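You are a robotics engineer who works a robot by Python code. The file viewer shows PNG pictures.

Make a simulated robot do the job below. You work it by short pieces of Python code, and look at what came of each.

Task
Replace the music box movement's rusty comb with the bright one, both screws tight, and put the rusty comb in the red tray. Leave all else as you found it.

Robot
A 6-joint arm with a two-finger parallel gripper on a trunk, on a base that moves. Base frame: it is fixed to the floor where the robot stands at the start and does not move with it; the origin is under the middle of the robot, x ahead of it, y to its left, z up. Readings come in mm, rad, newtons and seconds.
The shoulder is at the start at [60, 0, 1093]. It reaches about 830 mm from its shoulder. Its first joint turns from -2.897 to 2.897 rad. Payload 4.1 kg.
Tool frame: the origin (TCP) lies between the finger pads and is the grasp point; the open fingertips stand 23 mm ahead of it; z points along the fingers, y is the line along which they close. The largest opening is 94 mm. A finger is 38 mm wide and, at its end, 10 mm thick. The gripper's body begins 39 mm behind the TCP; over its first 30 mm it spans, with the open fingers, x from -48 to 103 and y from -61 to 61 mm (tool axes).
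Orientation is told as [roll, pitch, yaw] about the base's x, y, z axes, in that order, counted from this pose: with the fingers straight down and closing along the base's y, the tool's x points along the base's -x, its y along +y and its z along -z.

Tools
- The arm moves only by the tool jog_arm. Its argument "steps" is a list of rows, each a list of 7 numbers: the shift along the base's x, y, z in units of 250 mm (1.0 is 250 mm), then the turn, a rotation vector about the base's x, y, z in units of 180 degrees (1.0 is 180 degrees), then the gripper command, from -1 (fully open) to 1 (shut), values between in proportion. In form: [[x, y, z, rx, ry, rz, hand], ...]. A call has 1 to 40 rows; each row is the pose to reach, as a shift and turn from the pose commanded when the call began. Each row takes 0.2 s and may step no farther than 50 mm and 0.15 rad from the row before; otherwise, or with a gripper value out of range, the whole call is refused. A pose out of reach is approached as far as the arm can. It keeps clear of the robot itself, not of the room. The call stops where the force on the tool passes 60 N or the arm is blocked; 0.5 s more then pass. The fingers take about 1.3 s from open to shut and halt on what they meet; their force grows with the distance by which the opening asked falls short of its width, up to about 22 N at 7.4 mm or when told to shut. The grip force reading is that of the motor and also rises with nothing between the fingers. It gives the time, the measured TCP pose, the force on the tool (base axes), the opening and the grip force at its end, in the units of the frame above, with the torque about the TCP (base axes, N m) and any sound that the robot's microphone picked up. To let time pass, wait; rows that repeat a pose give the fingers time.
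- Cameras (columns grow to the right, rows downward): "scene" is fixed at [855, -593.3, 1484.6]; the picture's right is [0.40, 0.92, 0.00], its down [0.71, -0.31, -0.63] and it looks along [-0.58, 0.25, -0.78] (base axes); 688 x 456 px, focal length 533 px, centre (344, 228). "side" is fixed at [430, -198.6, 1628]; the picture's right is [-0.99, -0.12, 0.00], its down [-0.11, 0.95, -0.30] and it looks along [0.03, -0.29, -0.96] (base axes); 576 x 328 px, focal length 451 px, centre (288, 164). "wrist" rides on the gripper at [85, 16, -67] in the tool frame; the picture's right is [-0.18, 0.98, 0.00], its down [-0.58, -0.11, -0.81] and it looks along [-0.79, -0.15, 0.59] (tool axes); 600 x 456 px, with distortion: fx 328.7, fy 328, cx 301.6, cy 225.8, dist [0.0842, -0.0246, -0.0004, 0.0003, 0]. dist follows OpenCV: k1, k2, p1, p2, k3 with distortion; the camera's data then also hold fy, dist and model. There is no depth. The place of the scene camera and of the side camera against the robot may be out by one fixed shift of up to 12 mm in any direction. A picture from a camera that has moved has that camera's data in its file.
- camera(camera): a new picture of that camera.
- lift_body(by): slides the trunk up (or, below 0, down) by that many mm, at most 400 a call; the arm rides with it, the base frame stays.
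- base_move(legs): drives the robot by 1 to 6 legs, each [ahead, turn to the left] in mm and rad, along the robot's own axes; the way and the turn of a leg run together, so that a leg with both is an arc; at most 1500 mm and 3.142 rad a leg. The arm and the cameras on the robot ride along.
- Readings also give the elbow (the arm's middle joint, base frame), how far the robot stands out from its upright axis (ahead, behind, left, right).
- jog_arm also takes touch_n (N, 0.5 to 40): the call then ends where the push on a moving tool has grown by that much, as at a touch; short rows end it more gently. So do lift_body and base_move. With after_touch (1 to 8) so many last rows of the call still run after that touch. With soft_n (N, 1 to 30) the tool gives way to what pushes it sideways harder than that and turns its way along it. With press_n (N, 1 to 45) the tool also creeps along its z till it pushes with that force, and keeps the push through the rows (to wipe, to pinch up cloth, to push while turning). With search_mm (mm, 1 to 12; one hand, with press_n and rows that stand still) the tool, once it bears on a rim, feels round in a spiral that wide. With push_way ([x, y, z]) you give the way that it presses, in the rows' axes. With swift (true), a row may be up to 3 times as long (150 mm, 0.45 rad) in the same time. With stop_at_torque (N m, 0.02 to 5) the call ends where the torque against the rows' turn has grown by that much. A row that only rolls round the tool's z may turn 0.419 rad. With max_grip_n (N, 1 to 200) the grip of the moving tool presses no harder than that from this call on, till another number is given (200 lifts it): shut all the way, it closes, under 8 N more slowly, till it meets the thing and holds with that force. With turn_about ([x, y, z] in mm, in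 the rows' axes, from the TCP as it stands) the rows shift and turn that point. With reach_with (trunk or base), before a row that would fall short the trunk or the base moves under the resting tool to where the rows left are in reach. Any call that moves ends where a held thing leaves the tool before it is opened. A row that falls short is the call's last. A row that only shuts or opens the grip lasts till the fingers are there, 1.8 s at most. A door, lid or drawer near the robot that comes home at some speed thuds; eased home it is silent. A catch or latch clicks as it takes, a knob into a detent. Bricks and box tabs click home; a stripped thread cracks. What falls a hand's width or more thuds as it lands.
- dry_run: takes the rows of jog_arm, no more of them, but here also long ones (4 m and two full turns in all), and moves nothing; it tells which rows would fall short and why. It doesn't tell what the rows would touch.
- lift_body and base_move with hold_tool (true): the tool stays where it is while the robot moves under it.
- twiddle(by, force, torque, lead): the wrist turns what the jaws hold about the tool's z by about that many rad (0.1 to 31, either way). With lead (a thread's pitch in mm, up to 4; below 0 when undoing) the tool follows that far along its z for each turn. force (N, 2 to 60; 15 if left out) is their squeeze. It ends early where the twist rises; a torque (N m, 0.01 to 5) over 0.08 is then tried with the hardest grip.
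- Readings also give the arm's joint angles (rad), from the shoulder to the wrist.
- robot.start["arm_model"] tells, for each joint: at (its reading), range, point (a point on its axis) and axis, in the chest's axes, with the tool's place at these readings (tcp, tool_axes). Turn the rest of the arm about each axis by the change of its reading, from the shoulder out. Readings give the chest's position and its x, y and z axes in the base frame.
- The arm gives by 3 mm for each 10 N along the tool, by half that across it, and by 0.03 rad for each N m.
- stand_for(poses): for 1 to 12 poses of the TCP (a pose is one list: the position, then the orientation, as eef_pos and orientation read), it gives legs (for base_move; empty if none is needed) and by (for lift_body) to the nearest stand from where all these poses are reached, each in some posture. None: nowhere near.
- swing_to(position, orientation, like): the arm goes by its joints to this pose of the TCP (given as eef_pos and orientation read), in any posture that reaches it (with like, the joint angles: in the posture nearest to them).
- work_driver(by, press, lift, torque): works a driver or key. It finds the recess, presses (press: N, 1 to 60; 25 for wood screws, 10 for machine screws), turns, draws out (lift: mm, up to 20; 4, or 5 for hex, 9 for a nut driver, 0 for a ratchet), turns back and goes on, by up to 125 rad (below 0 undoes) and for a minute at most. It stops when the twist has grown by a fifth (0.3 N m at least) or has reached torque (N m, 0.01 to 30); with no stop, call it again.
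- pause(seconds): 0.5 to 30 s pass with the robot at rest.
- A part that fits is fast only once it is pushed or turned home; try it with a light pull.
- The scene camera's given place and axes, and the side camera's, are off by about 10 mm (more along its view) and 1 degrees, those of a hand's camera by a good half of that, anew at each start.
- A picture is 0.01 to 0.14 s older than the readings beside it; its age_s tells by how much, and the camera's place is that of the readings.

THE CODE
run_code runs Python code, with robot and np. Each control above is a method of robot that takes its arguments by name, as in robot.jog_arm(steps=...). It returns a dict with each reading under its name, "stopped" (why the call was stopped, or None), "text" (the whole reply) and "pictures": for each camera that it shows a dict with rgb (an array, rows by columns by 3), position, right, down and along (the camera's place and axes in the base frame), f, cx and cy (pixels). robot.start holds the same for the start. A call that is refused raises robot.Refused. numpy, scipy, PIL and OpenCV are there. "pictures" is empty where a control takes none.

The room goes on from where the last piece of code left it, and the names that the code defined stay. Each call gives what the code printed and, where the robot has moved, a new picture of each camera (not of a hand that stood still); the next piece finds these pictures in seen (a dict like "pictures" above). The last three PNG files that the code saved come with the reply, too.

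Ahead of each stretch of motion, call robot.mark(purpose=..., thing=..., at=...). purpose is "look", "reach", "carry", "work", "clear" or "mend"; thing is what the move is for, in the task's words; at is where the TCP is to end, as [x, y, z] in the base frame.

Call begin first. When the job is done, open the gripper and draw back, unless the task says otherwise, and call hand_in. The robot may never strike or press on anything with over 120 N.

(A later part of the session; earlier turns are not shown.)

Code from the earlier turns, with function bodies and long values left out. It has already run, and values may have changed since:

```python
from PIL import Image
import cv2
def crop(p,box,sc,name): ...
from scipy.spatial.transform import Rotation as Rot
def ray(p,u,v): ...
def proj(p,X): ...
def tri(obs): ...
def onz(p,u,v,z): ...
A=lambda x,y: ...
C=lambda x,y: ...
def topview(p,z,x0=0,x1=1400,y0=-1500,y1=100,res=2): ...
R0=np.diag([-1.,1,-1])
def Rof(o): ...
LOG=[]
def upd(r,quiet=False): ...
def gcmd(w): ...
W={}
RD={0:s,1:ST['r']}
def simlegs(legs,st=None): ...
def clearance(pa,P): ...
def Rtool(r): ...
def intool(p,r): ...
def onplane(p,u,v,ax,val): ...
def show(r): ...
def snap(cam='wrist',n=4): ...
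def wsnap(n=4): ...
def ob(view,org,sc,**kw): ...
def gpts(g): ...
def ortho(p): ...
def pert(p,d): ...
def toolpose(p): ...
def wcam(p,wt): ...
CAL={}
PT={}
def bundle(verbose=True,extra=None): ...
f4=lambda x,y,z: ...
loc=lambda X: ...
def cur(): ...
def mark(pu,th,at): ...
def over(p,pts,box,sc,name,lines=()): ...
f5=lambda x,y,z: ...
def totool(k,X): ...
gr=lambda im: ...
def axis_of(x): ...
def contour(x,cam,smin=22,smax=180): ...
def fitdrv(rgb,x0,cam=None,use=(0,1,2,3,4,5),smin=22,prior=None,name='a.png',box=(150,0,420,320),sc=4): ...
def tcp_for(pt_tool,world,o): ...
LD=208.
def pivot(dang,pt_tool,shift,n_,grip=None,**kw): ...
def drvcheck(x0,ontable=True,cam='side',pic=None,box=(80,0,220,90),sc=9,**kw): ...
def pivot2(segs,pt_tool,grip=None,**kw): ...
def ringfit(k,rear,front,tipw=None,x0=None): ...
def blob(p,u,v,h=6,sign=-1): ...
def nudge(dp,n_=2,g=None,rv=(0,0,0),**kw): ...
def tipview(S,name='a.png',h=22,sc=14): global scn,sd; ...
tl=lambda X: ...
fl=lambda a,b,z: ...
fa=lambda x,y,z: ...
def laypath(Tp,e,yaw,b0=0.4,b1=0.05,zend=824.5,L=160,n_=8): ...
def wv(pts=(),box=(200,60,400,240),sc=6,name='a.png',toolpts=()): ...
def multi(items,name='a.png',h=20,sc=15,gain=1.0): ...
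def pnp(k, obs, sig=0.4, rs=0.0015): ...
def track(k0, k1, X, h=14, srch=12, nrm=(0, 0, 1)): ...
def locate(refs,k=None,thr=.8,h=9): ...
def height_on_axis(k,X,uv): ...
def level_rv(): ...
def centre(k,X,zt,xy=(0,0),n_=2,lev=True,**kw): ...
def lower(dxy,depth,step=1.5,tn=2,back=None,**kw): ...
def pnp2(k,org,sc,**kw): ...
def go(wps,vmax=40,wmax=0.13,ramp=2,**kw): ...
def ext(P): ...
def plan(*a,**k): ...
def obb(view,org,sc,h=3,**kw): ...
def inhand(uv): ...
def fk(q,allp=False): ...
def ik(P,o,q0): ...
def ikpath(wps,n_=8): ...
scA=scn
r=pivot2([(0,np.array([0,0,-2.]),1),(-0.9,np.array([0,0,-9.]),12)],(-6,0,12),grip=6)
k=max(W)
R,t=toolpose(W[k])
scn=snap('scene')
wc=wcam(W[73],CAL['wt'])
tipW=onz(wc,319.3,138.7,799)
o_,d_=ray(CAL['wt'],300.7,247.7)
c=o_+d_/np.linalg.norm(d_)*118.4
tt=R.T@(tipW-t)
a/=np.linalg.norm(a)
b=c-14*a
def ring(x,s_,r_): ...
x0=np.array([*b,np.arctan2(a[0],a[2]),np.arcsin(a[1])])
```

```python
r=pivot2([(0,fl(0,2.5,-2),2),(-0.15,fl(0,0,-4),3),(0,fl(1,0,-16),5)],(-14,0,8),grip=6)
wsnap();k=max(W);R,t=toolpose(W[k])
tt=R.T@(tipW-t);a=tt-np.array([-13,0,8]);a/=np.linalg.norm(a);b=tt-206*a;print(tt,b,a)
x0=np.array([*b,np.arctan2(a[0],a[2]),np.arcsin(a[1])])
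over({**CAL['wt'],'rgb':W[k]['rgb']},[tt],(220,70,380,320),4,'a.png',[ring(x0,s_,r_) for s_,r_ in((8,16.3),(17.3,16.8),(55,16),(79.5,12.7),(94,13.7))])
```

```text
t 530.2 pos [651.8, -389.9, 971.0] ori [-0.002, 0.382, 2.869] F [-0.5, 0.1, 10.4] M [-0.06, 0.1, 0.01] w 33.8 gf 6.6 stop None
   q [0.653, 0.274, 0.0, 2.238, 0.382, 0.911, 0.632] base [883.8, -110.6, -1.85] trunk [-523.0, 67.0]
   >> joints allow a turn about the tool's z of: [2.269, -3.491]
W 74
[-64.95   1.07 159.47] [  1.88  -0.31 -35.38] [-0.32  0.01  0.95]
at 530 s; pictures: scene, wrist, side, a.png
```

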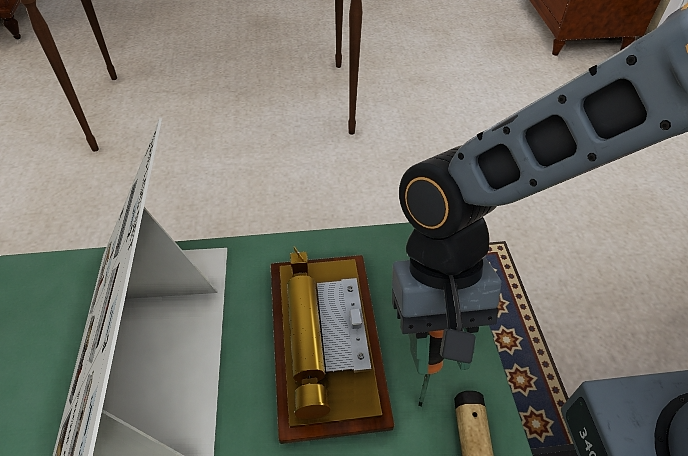

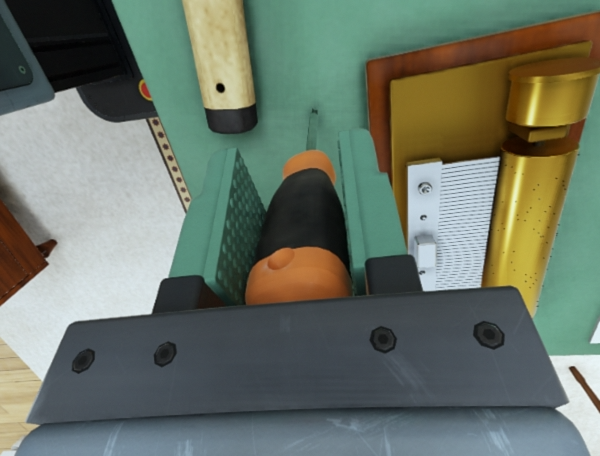

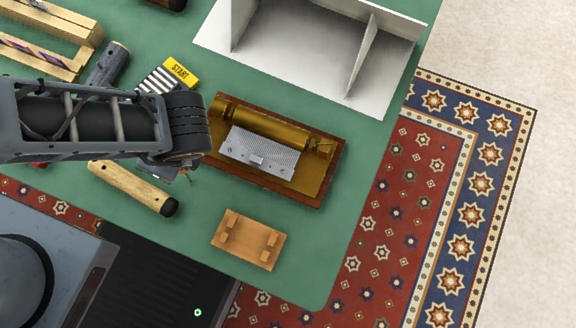

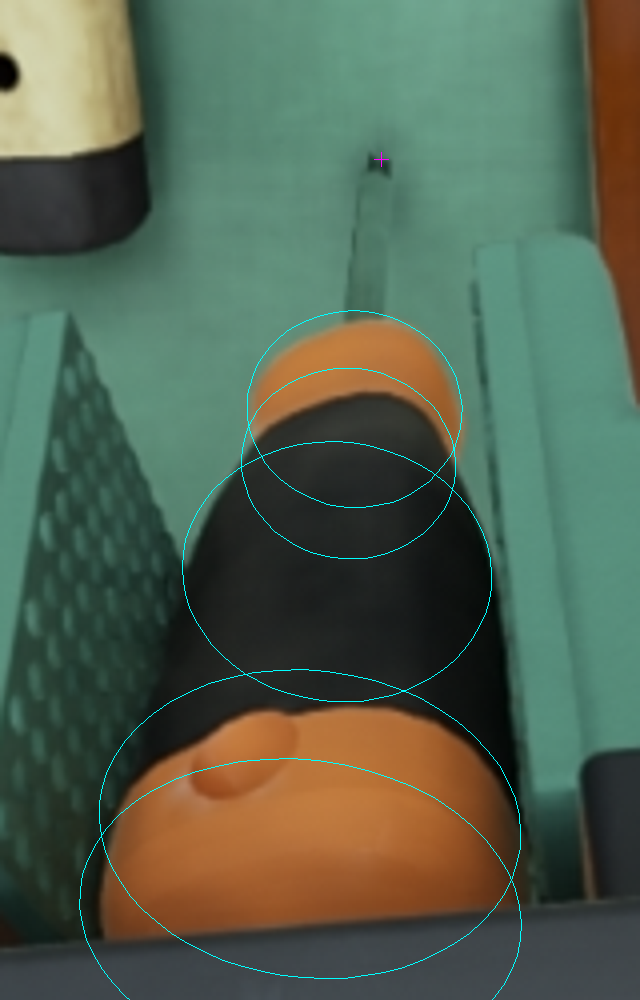

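```python
def ringcmp(k,tt,bxs,L=206,box=(220,70,380,320),name='a.png',sc=3):
    ims=[]
    for bx in bxs:
        b=np.array([bx,0,tt[2]-np.sqrt(L*L-(tt[0]-bx)**2)]);a=(tt-b)/np.linalg.norm(tt-b);x0=np.array([*b,np.arctan2(a[0],a[2]),np.arcsin(a[1])]);print(x0)
        over({**CAL['wt'],'rgb':W[k]['rgb']},[tt],box,sc,'/tmp/t.bmp',[ring(x0,s_,r_) for s_,r_ in((17.3,16.8),(79.5,12.7),(94,13.7))]);ims.append(np.array(Image.open('/tmp/t.bmp')))
    Image.fromarray(np.hstack(ims)).save(name)
ringcmp(74,tt,[0,-3,-6])
print([(k,RD[k]['time_s']) for k in W if k in RD and 36<RD[k]['time_s']<110])
ks=[k for k in W if k in RD and 39<RD[k]['time_s']<50]
Image.fromarray(np.hstack([cv2.resize(W[k]['rgb'][0:320,220:380],None,fx=2.4,fy=2.4,interpolation=cv2.INTER_CUBIC) for k in ks])).save('b.png')
```

```text
[  0.     0.   -36.02  -0.32   0.01]
[ -3.     0.   -37.    -0.31   0.01]
[ -6.     0.   -37.92  -0.29   0.01]
[(9, 36.6), (10, 39.2), (11, 42.0), (12, 43.8), (13, 45.1), (14, 49.4), (15, 50.3), (16, 101.4), (17, 107.1), (18, 108.1)]
at 530 s; pictures: a.png, b.png
```

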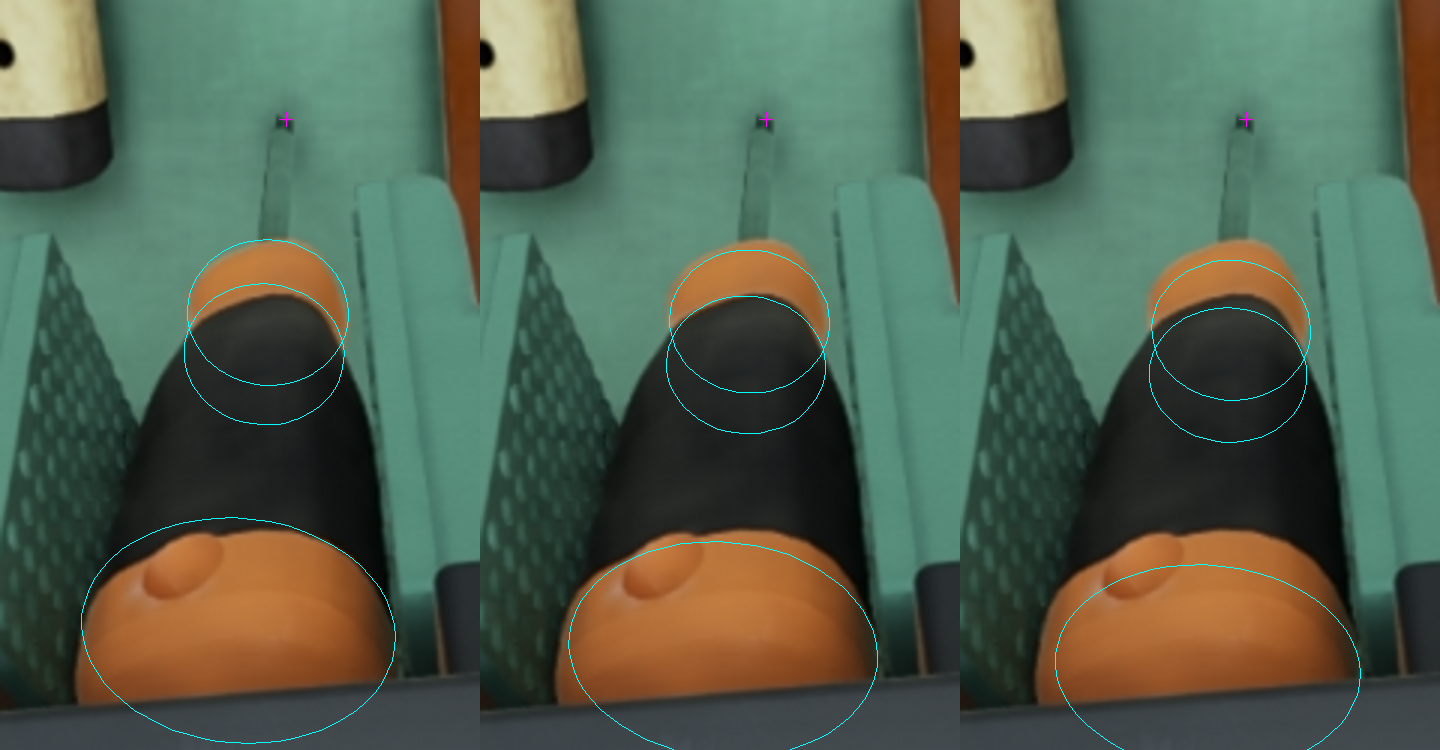

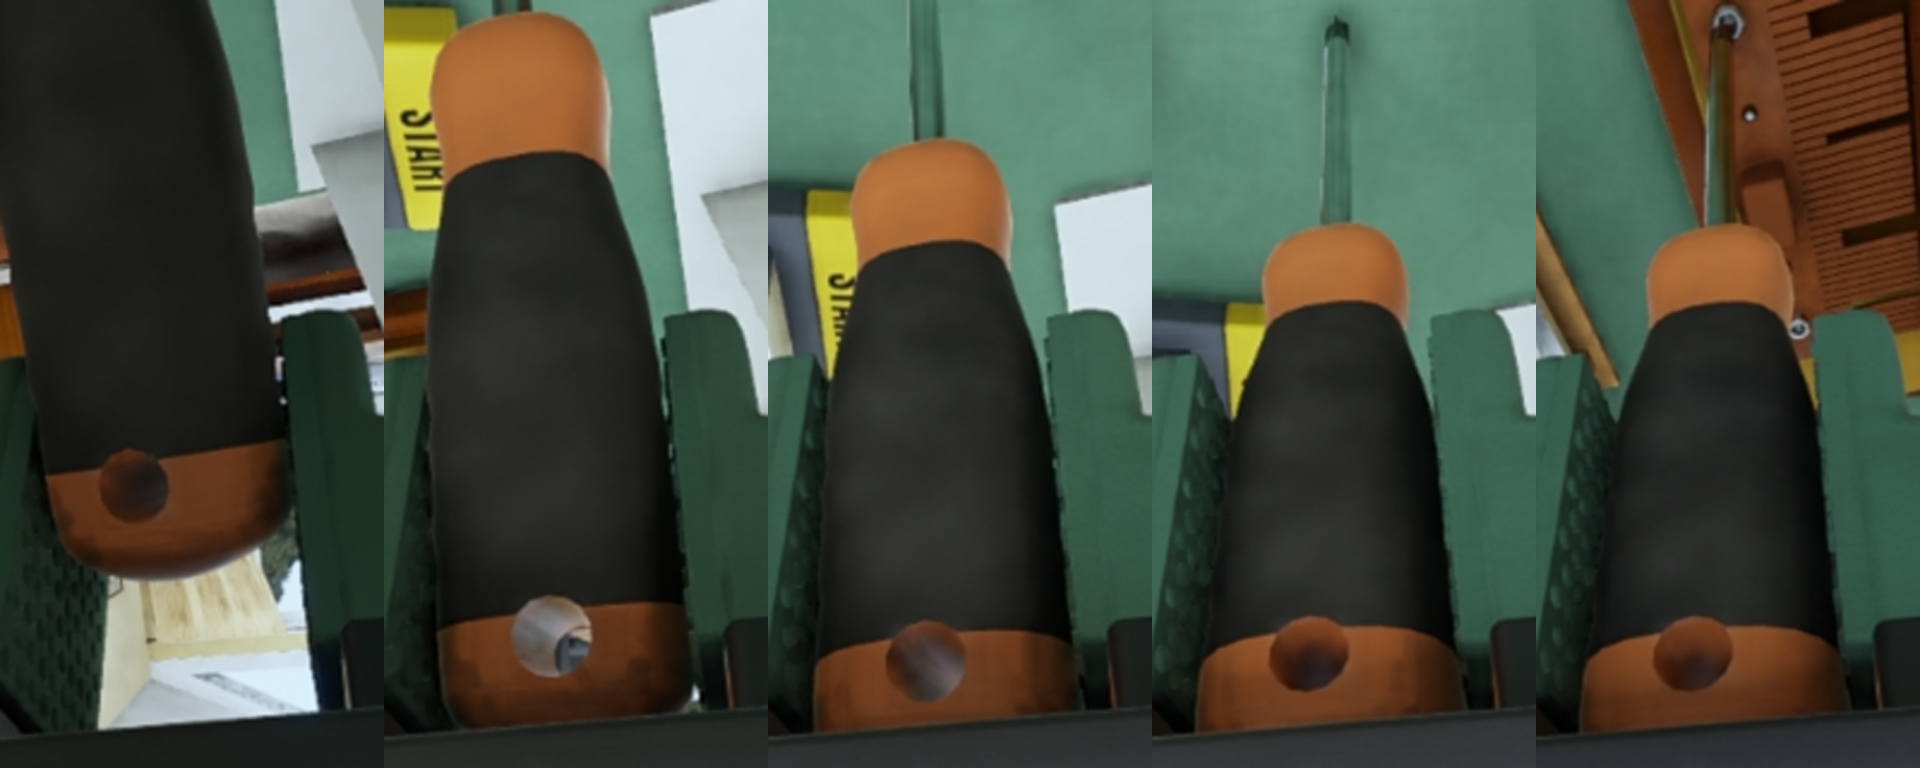

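```python
pb=np.array([-1.5,0,-42]);Bw=t+R@pb;d=tl(tipW)-tl(Bw);print(d)
pit=(Rot.from_matrix(R@R0).as_euler('xyz')[1]+cur()[1][1])/2;print(pit)
r=pivot2([(0,fl(0.3,-.5,-5),2),(-pit,fl(d[0]-0.3+1.5,0,-0.5),7)],pb,grip=2.5)
wsnap();k=max(W);R,t=toolpose(W[k]);tt=R.T@(tipW-t);print(tt)
Image.fromarray(np.hstack([cv2.resize(W[k_]['rgb'][0:320,220:380],None,fx=3,fy=3,interpolation=cv2.INTER_CUBIC) for k_ in (13,k)])).save('b.png')
x=fitdrv(W[k]['rgb'],[-2,0,-43,0,0],sc=3)
```

```text
[  16.67   -1.08 -210.56]
0.3830593726101052
t 532.3 pos [654.5, -392.4, 964.6] ori [-0.003, 0.008, 2.865] F [0.9, 0.8, 16.6] M [0.2, 0.0, 0.0] w 34.2 gf 2.5 stop None
   q [0.476, 0.171, 0.0, 2.361, 0.007, 0.616, 1.086] base [883.7, -110.6, -1.85] trunk [-523.0, 67.0]
   >> joints allow a turn about the tool's z of: [1.92, -4.014]
W 75
[ -5.02   0.28 166.13]
butt [ -0.79   0.34 -41.34] deg [-1.55 -0.1 ] s15 [ -1.2    0.31 -26.34] tip [ -6.41  -0.03 166.59] n 113 med 0.45
at 534 s; pictures: scene, wrist, side, b.png, a.png
```

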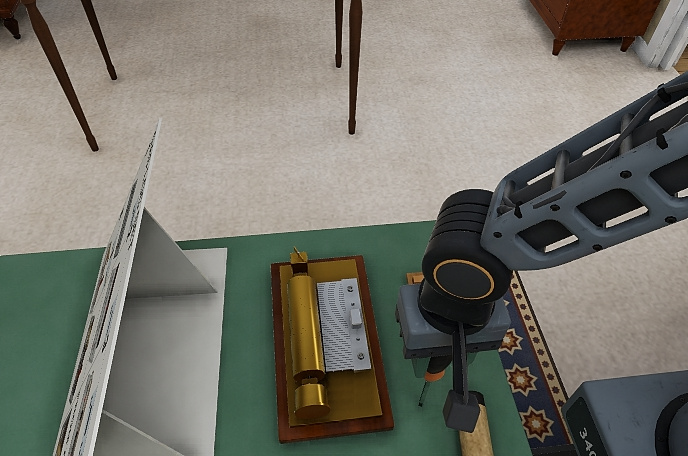

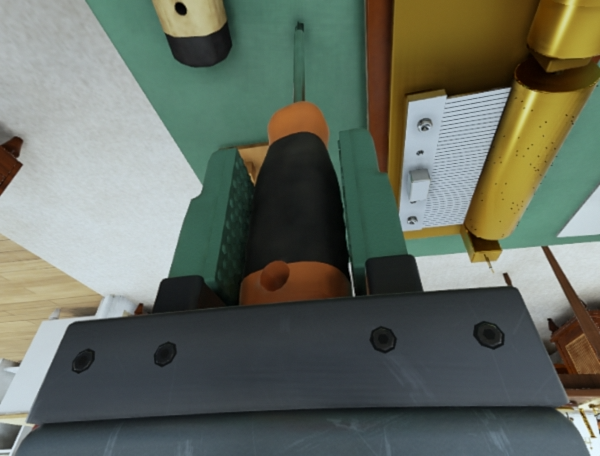

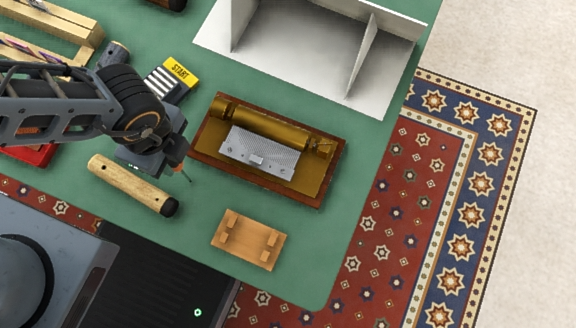

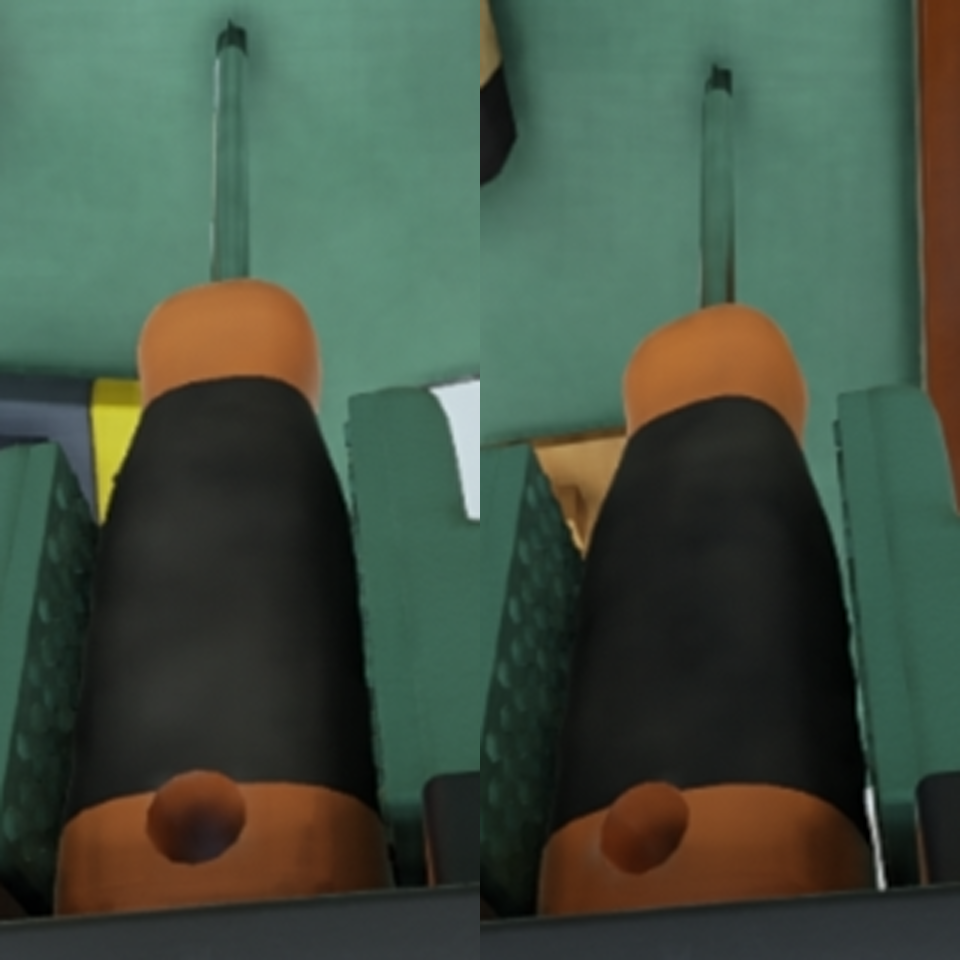

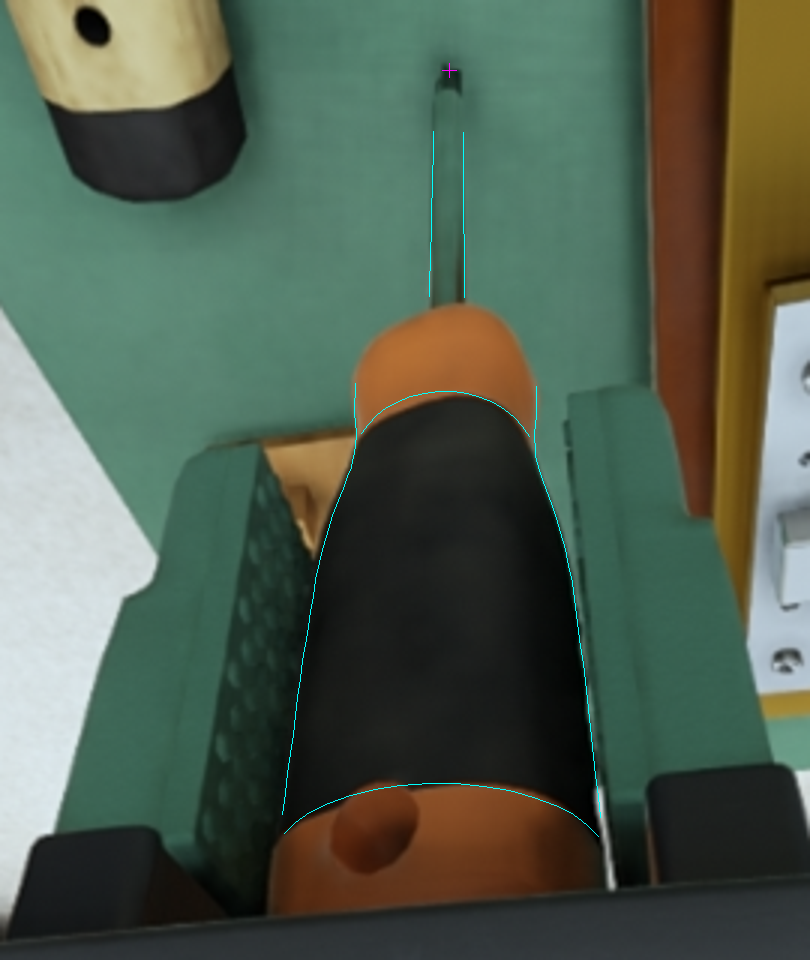

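```python
r=pivot2([(-0.006,fl(-5.0,1.2,2.2),2)],(0,0,0))
wsnap();k=max(W)
x=fitdrv(W[k]['rgb'],[-1,0,-42,0,0],sc=3)
tp=x[:3]+LD*axis_of(x)
if abs(tp[0])<1.5:
    r=nudge([0,0,0],2,g=1.0,max_grip_n=200)
    wsnap();k=max(W);x=fitdrv(W[k]['rgb'],x,sc=3)
print(fitdrv(W[14]['rgb'],[-1,0,-42,0,0],sc=3,name='/tmp/t.bmp'))
```

```text
t 536.5 pos [651.0, -389.2, 965.1] ori [0.0, 0.002, 2.867] F [0.6, -1.5, 9.5] M [0.0, -0.09, -0.02] w 34.3 gf 2.1 stop None
   q [0.487, 0.169, 0.0, 2.363, 0.003, 0.609, 1.077] base [883.7, -110.6, -1.85] trunk [-523.0, 67.0]
   >> joints allow a turn about the tool's z of: [1.92, -4.014]
W 76
butt [  1.69   0.42 -42.77] deg [-1.61 -0.05] s15 [  1.27   0.41 -27.78] tip [ -4.15   0.25 165.15] n 111 med 0.39
butt [ -4.21  -1.1  -38.42] deg [3.73 0.79] s15 [ -3.23  -0.9  -23.45] tip [  9.31   1.76 169.12] n 103 med 0.42
[ -4.21  -1.1  -38.42   0.07   0.01]
at 537 s; pictures: scene, wrist, side, a.png
```

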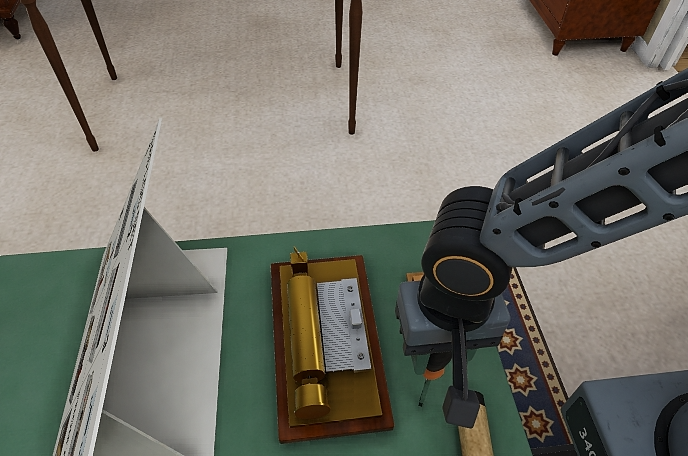

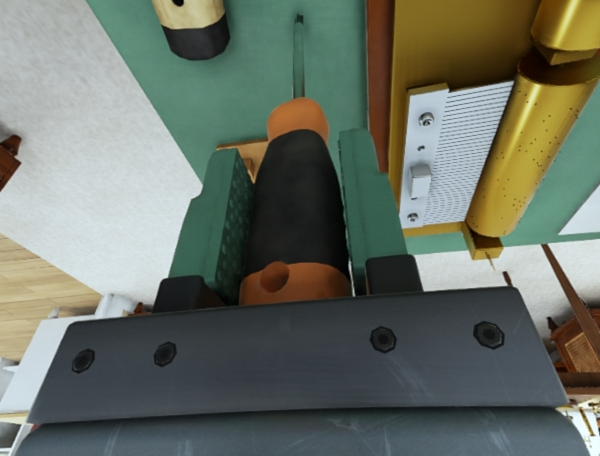

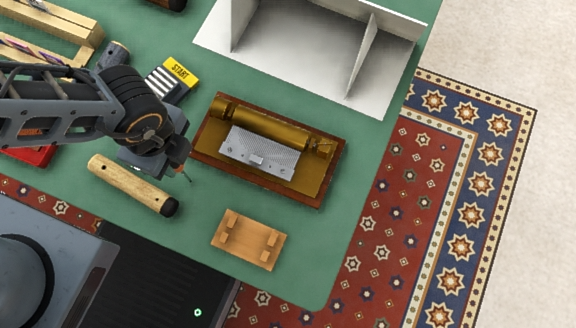

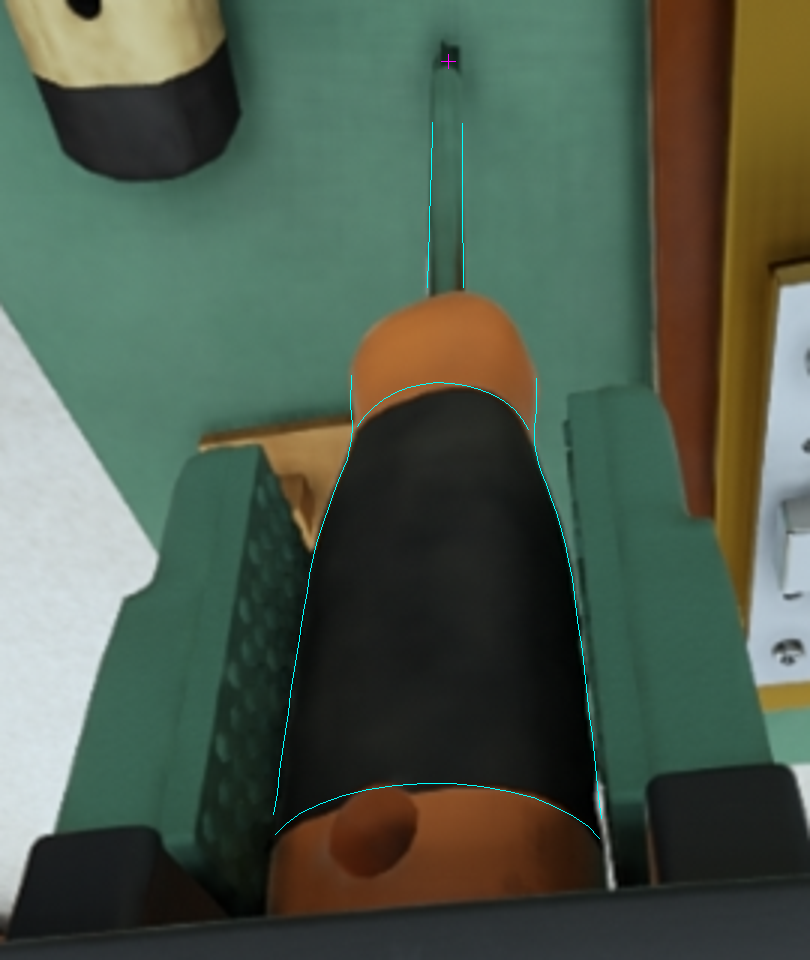

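```python
print(onplane(CAL['wt'],299.3,14.5,2,166),onplane(CAL['wt'],297.7,7.3,2,166))
r=nudge(fl(-3.3,0,0),1)
r=nudge([0,0,0],2,g=1.0,max_grip_n=200)
wsnap();k=max(W)
Image.fromarray(np.hstack([cv2.resize(W[k_]['rgb'][0:320,220:380],None,fx=3,fy=3,interpolation=cv2.INTER_CUBIC) for k_ in (13,k)])).save('b.png')
multi([(W[13],298,15),(W[k],298,15)],'a.png',h=15,sc=16,gain=1.4)
```

```text
[ -1.24   0.83 166.  ] [  2.75   0.6  166.  ]
t 537.1 pos [647.7, -388.1, 965.1] ori [0.0, 0.005, 2.867] F [0.7, -0.5, 10.2] M [-0.06, -0.14, -0.01] w 34.3 gf 2.4 stop None
   q [0.499, 0.175, 0.0, 2.356, 0.009, 0.614, 1.061] base [883.7, -110.6, -1.85] trunk [-523.0, 67.0]
   >> joints allow a turn about the tool's z of: [1.92, -4.014]
t 537.6 pos [647.0, -388.3, 963.7] ori [0.003, 0.0, 2.864] F [1.0, -0.9, 11.0] M [-0.04, -0.14, -0.04] w 33.6 gf 20.9 stop None
   q [0.496, 0.171, 0.0, 2.361, 0.0, 0.606, 1.07] base [883.8, -110.6, -1.85] trunk [-523.0, 67.0]
   >> mean force: [0.81, -0.18, 9.86] | joints allow a turn about the tool's z of: [1.92, -4.014]
W 77
[(283, 0), (283, 0)]
at 538 s; pictures: scene, wrist, side, b.png, a.png
```

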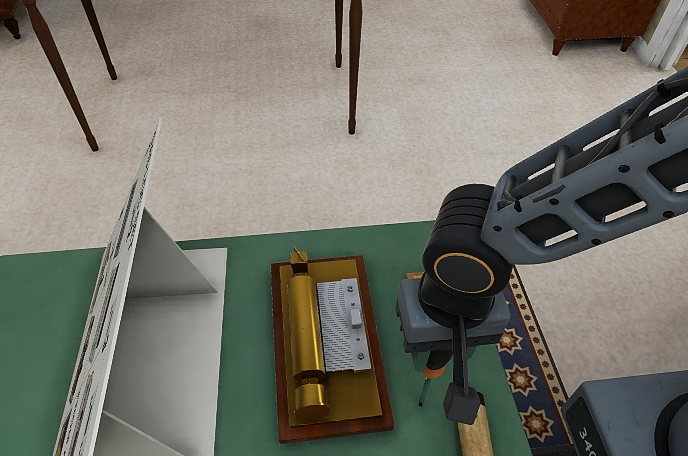

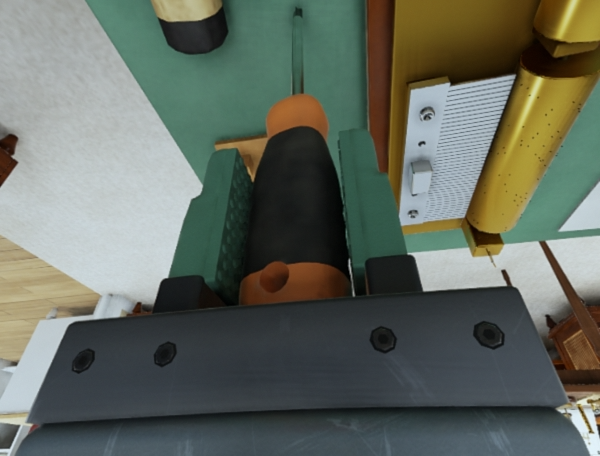

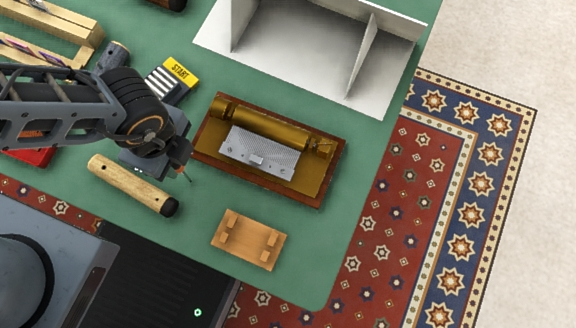

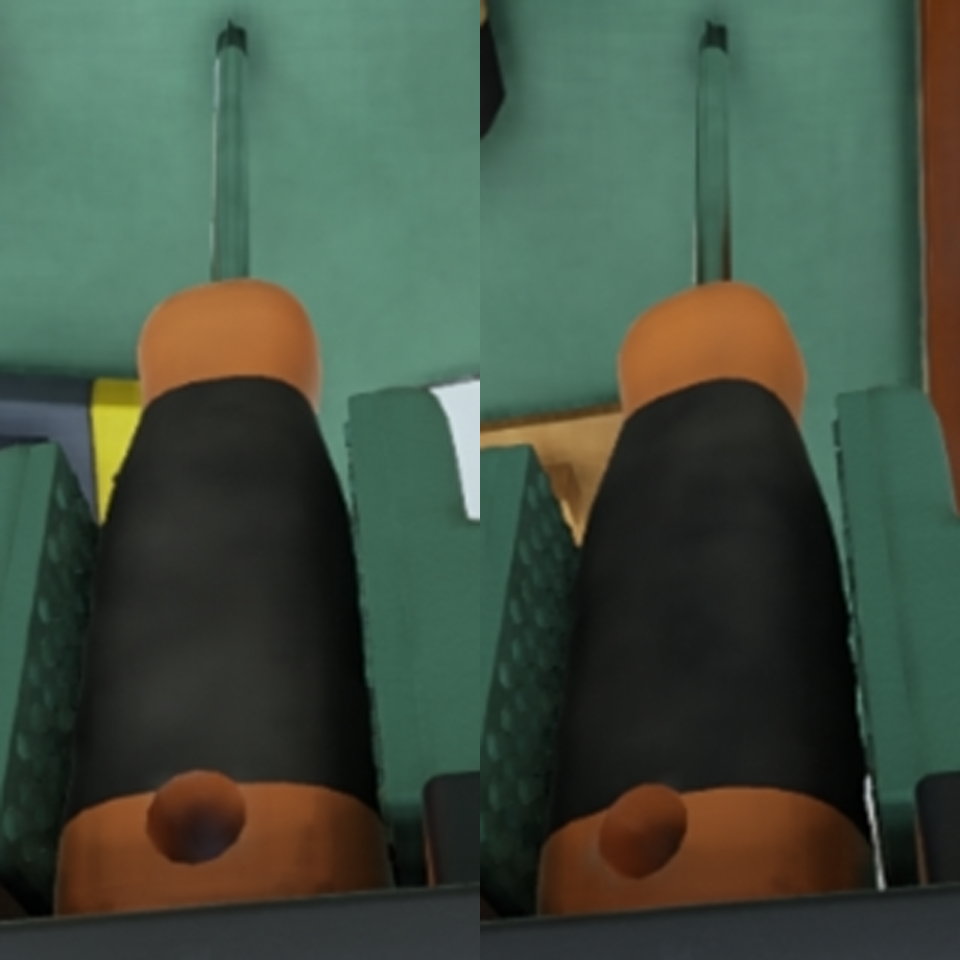

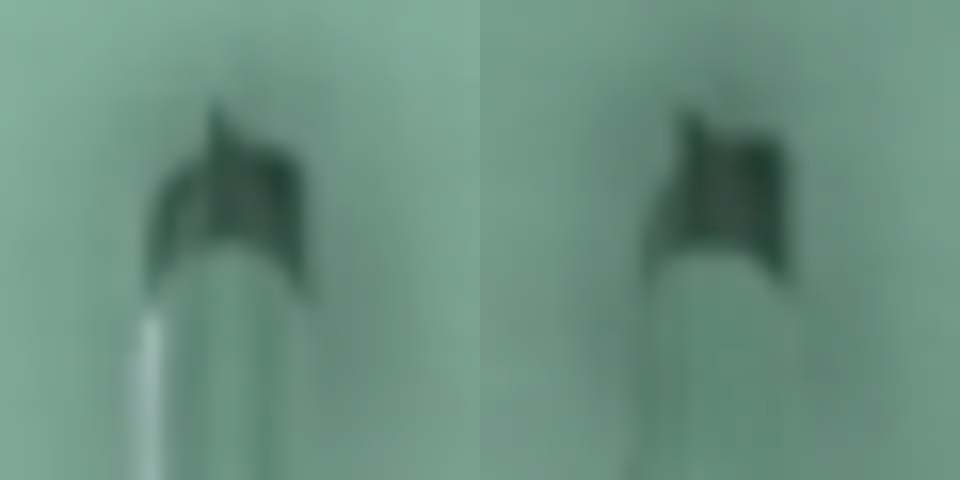

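```python
p,o=cur();oW=[0,0,-3.48]
A2=np.array([577.3,-443.6,1023.5])
mark('carry','screwdriver',A2)
r=go([(p+[-5,-5,76],o,None),(A2+[0,0,16],oW,None),(A2,oW,None)],vmax=22,wmax=0.1,ramp=2)
wsnap();k=max(W)
tipview(PT['s2'])
multi([(W[15],298,15),(W[18],298,15),(W[k],298,15)],'b.png',h=15,sc=16,gain=1.2)
```

```text
t 540.0 pos [578.1, -444.1, 1019.4] ori [-0.003, 0.001, 2.809] F [0.2, 0.4, -1.0] M [0.0, -0.04, -0.01] w 33.5 gf 21.1 stop None
   q [0.524, 0.279, 0.0, 1.991, 0.0, 0.876, 1.103] base [883.8, -110.6, -1.85] trunk [-523.0, 67.0]
   >> joints allow a turn about the tool's z of: [1.92, -4.014]
W 78
[(277, 0), (339, 334), (208, 128)] tip - screw [0.18 1.06 3.54]
[(283, 0), (283, 0), (283, 0)]
at 540 s; pictures: scene, wrist, side, a.png, b.png
```

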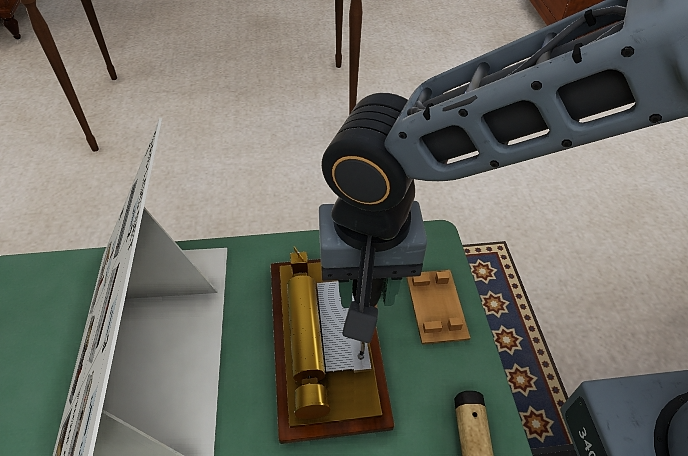

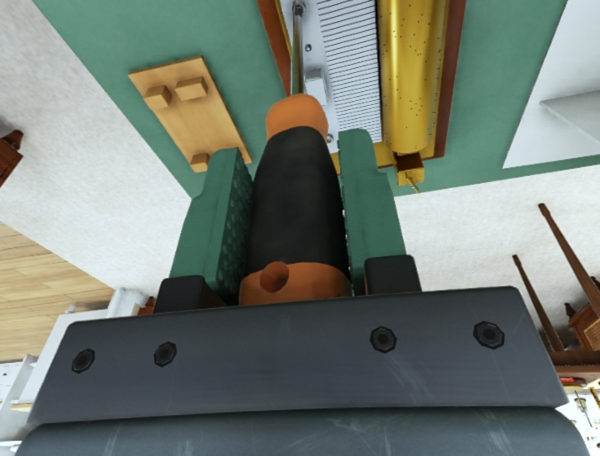

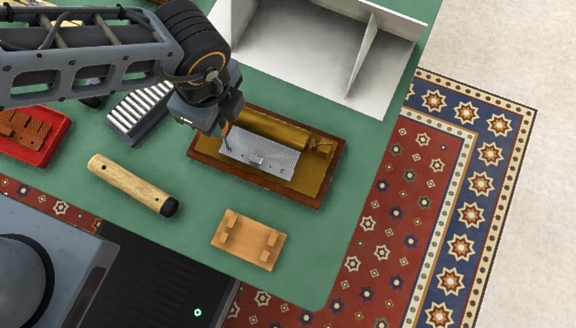

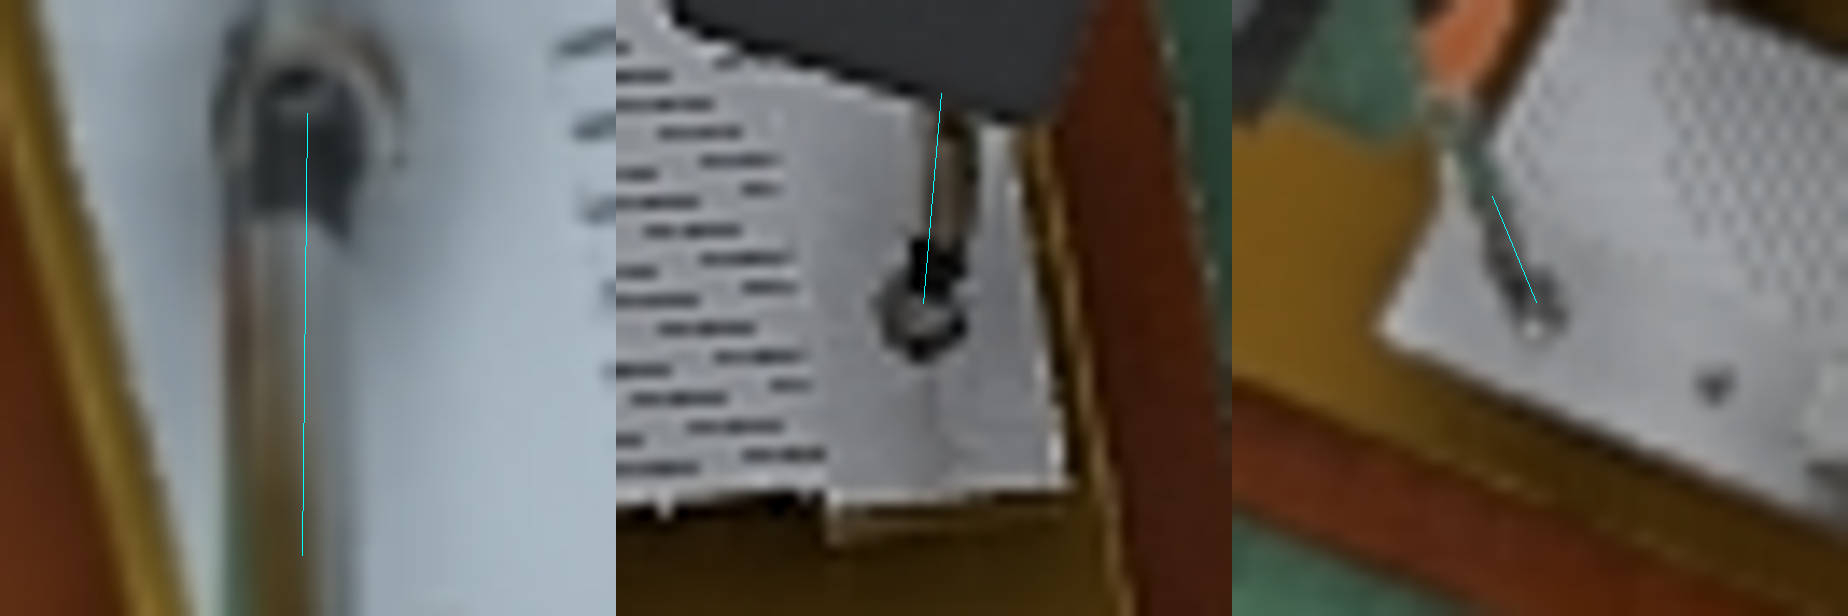

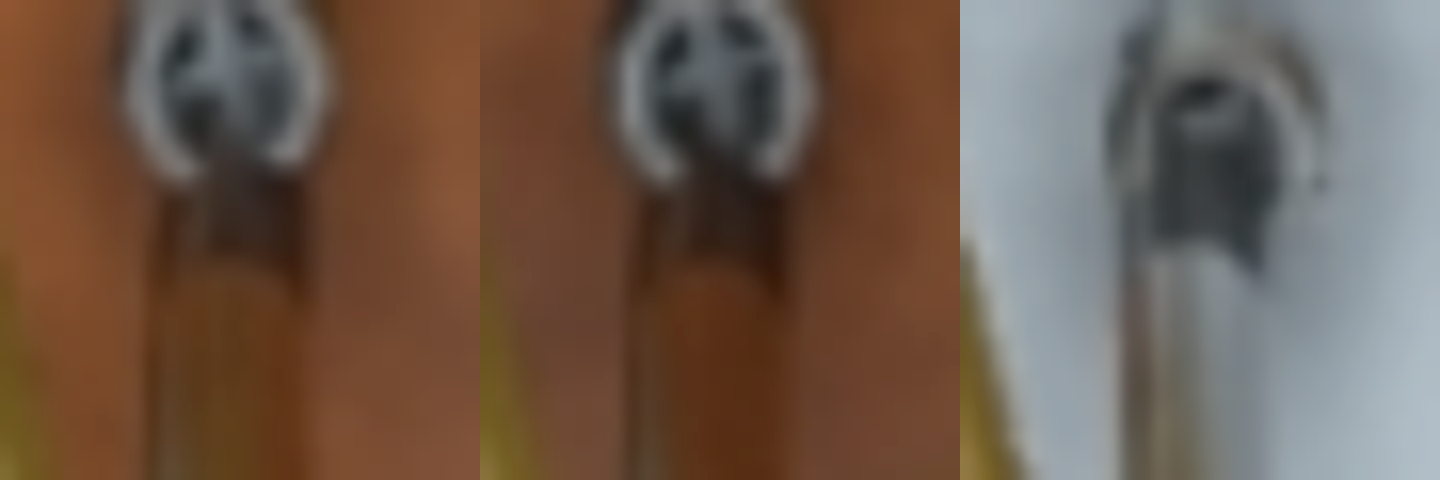

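```python
R,t=toolpose(W[78]);wt=CAL['wt']
d=onplane(wt,299.4,10.0,2,167.5)-onplane(wt,297.5,4.5,2,171);print(d)
r=nudge(R@(d*[.8,.8,.85]),1)
wsnap();k=max(W)
tipview(PT['s2'])
multi([(W[15],298,15),(W[18],298,15),(W[k],298,15)],'b.png',h=15,sc=16,gain=1.2)
print([l['text'] for l in LOG if 100<l['time_s']<102][0])
```

```text
[-1.82  0.86 -3.5 ]
t 540.5 pos [575.7, -444.3, 1022.3] ori [-0.001, 0.001, 2.809] F [-0.4, -0.6, -0.7] M [-0.04, 0.0, 0.0] w 33.5 gf 20.7 stop None
   q [0.527, 0.276, 0.0, 1.986, 0.0, 0.885, 1.098] base [883.8, -110.6, -1.85] trunk [-523.0, 67.0]
   >> joints allow a turn about the tool's z of: [1.92, -4.014]
W 79
[(278, 0), (339, 334), (208, 128)] tip - screw [-1.05  2.52  5.59]
[(283, 0), (283, 0), (283, 0)]
time_s: 101.4
eef_pos: [577.6, -444.7, 1018.7]
orientation: [0.005, -0.015, -0.54]
ft_force: [0.1, 0.6, -0.5]
moment: [0.03, -0.02, 0.0]
grip_width: 31.6
finger_force: 21.7
joint angles: [0.529, 0.283, 0.0, 1.99, 0.017, 0.878, -1.85]
elbow: [775.1, -250.2, 1383.4]
trunk travel left (down, up): [-523.0, 67.0]
robot x, y, heading: [883.8, -110.6, -1.85]
stands out: [463.0, 262.0, 268.0, 310.0]
chest position: [883.6, -108.1, 1094.7]
chest axes: [[-0.2757, -0.9612, 0.0], [0.9612, -0.2757, 0.0001], [0.0, 0.0, 1.0]]
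turned: -6.266
at 541 s; pictures: scene, wrist, side, a.png, b.png
```

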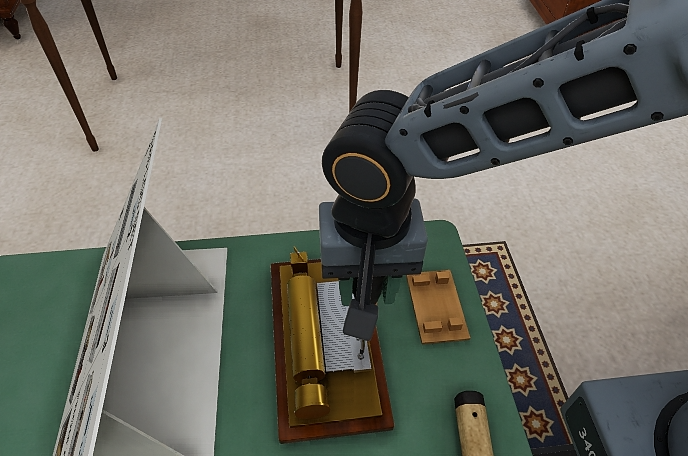

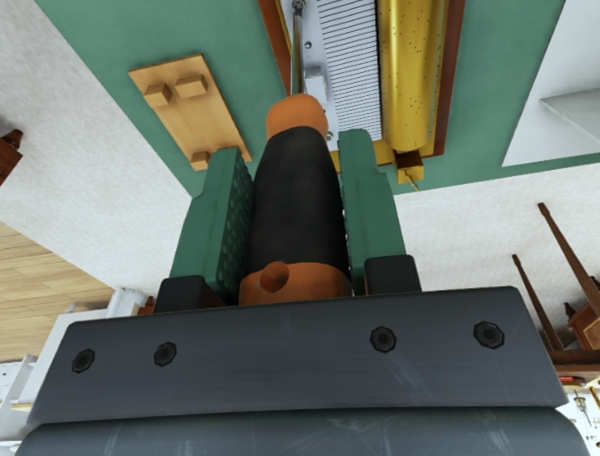

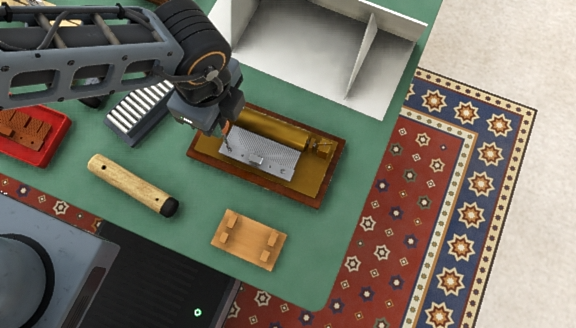

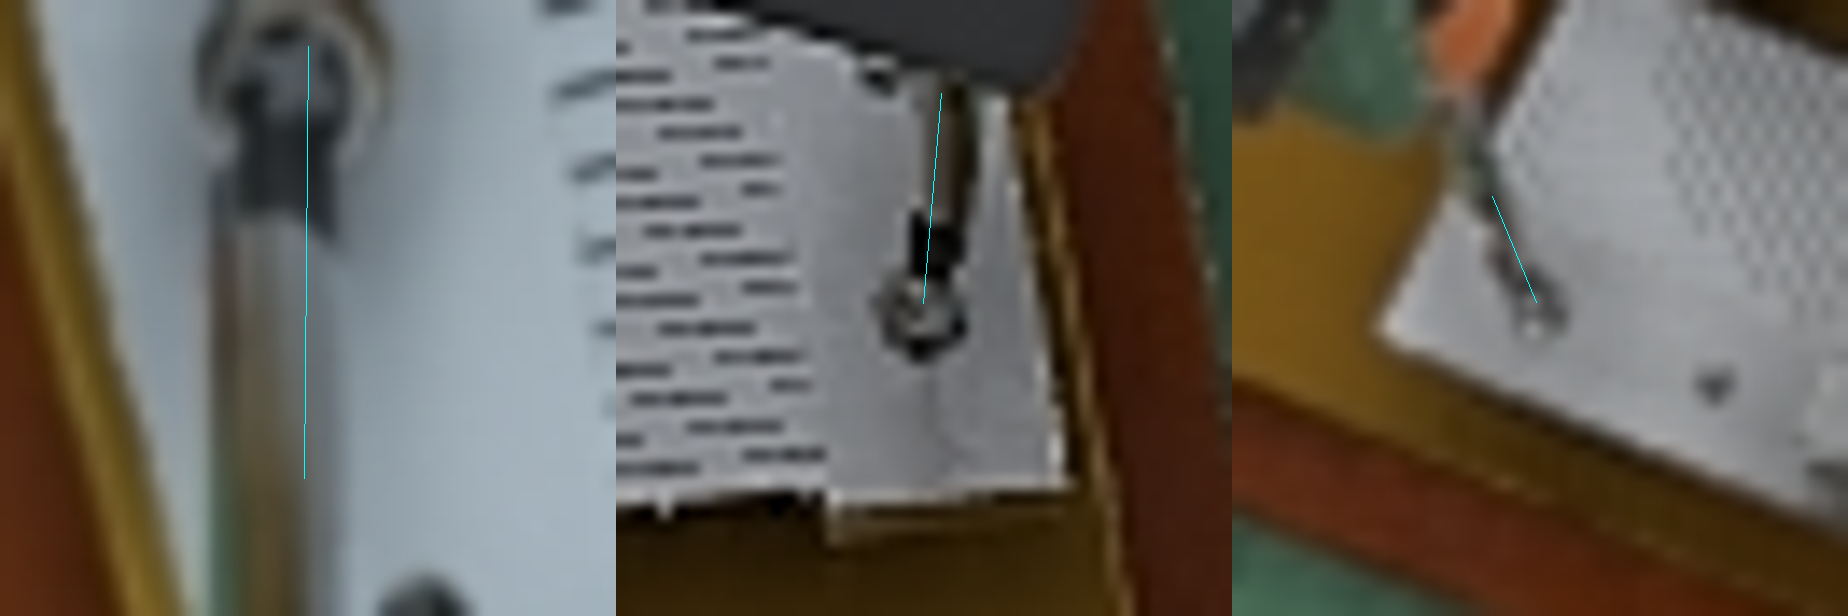

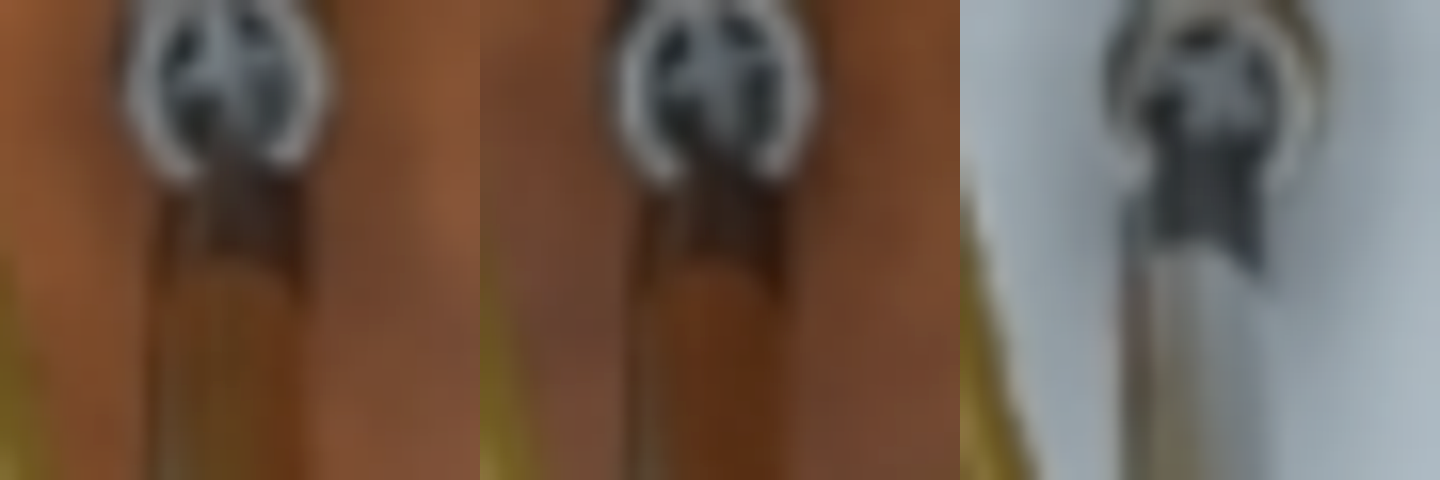

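```python
mark('work','second screw',[577.3,-444.3,1015])
r=upd(robot.work_driver(by=12.6,press=12,lift=4));print(r['text'])
wsnap();k=max(W)
tipview(PT['s2'])
```

```text
t 579.8 pos [579.4, -445.2, 1014.8] ori [-0.004, -0.013, -1.74] F [0.0, -0.1, -0.2] M [-0.02, -0.04, 0.01] w 33.5 gf 20.9 stop the twist has grown
   q [0.522, 0.278, 0.0, 2.011, 0.007, 0.841, -0.635] base [883.7, -110.6, -1.85] trunk [-523.0, 67.0]
   >> turned: 4.573 | stopped: the twist has grown
time_s: 579.8
eef_pos: [579.4, -445.2, 1014.8]
orientation: [-0.004, -0.013, -1.74]
ft_force: [0.0, -0.1, -0.2]
moment: [-0.02, -0.04, 0.01]
grip_width: 33.5
finger_force: 20.9
joint angles: [0.522, 0.278, 0.0, 2.011, 0.007, 0.841, -0.635]
elbow: [780.0, -250.3, 1381.4]
trunk travel left (down, up): [-523.0, 67.0]
robot x, y, heading: [883.7, -110.6, -1.85]
stands out: [461.0, 262.0, 268.0, 268.0]
chest position: [881.6, -107.3, 1094.5]
chest axes: [[-0.2758, -0.9612, 0.0001], [0.9612, -0.2758, 0.0], [0.0, 0.0, 1.0]]
turned: 4.573
stopped: the twist has grown
W 80
[(276, 0), (339, 334), (208, 128)] tip - screw [-0.87 -1.68 -2.1 ]
at 580 s; pictures: scene, wrist, side, a.png
```

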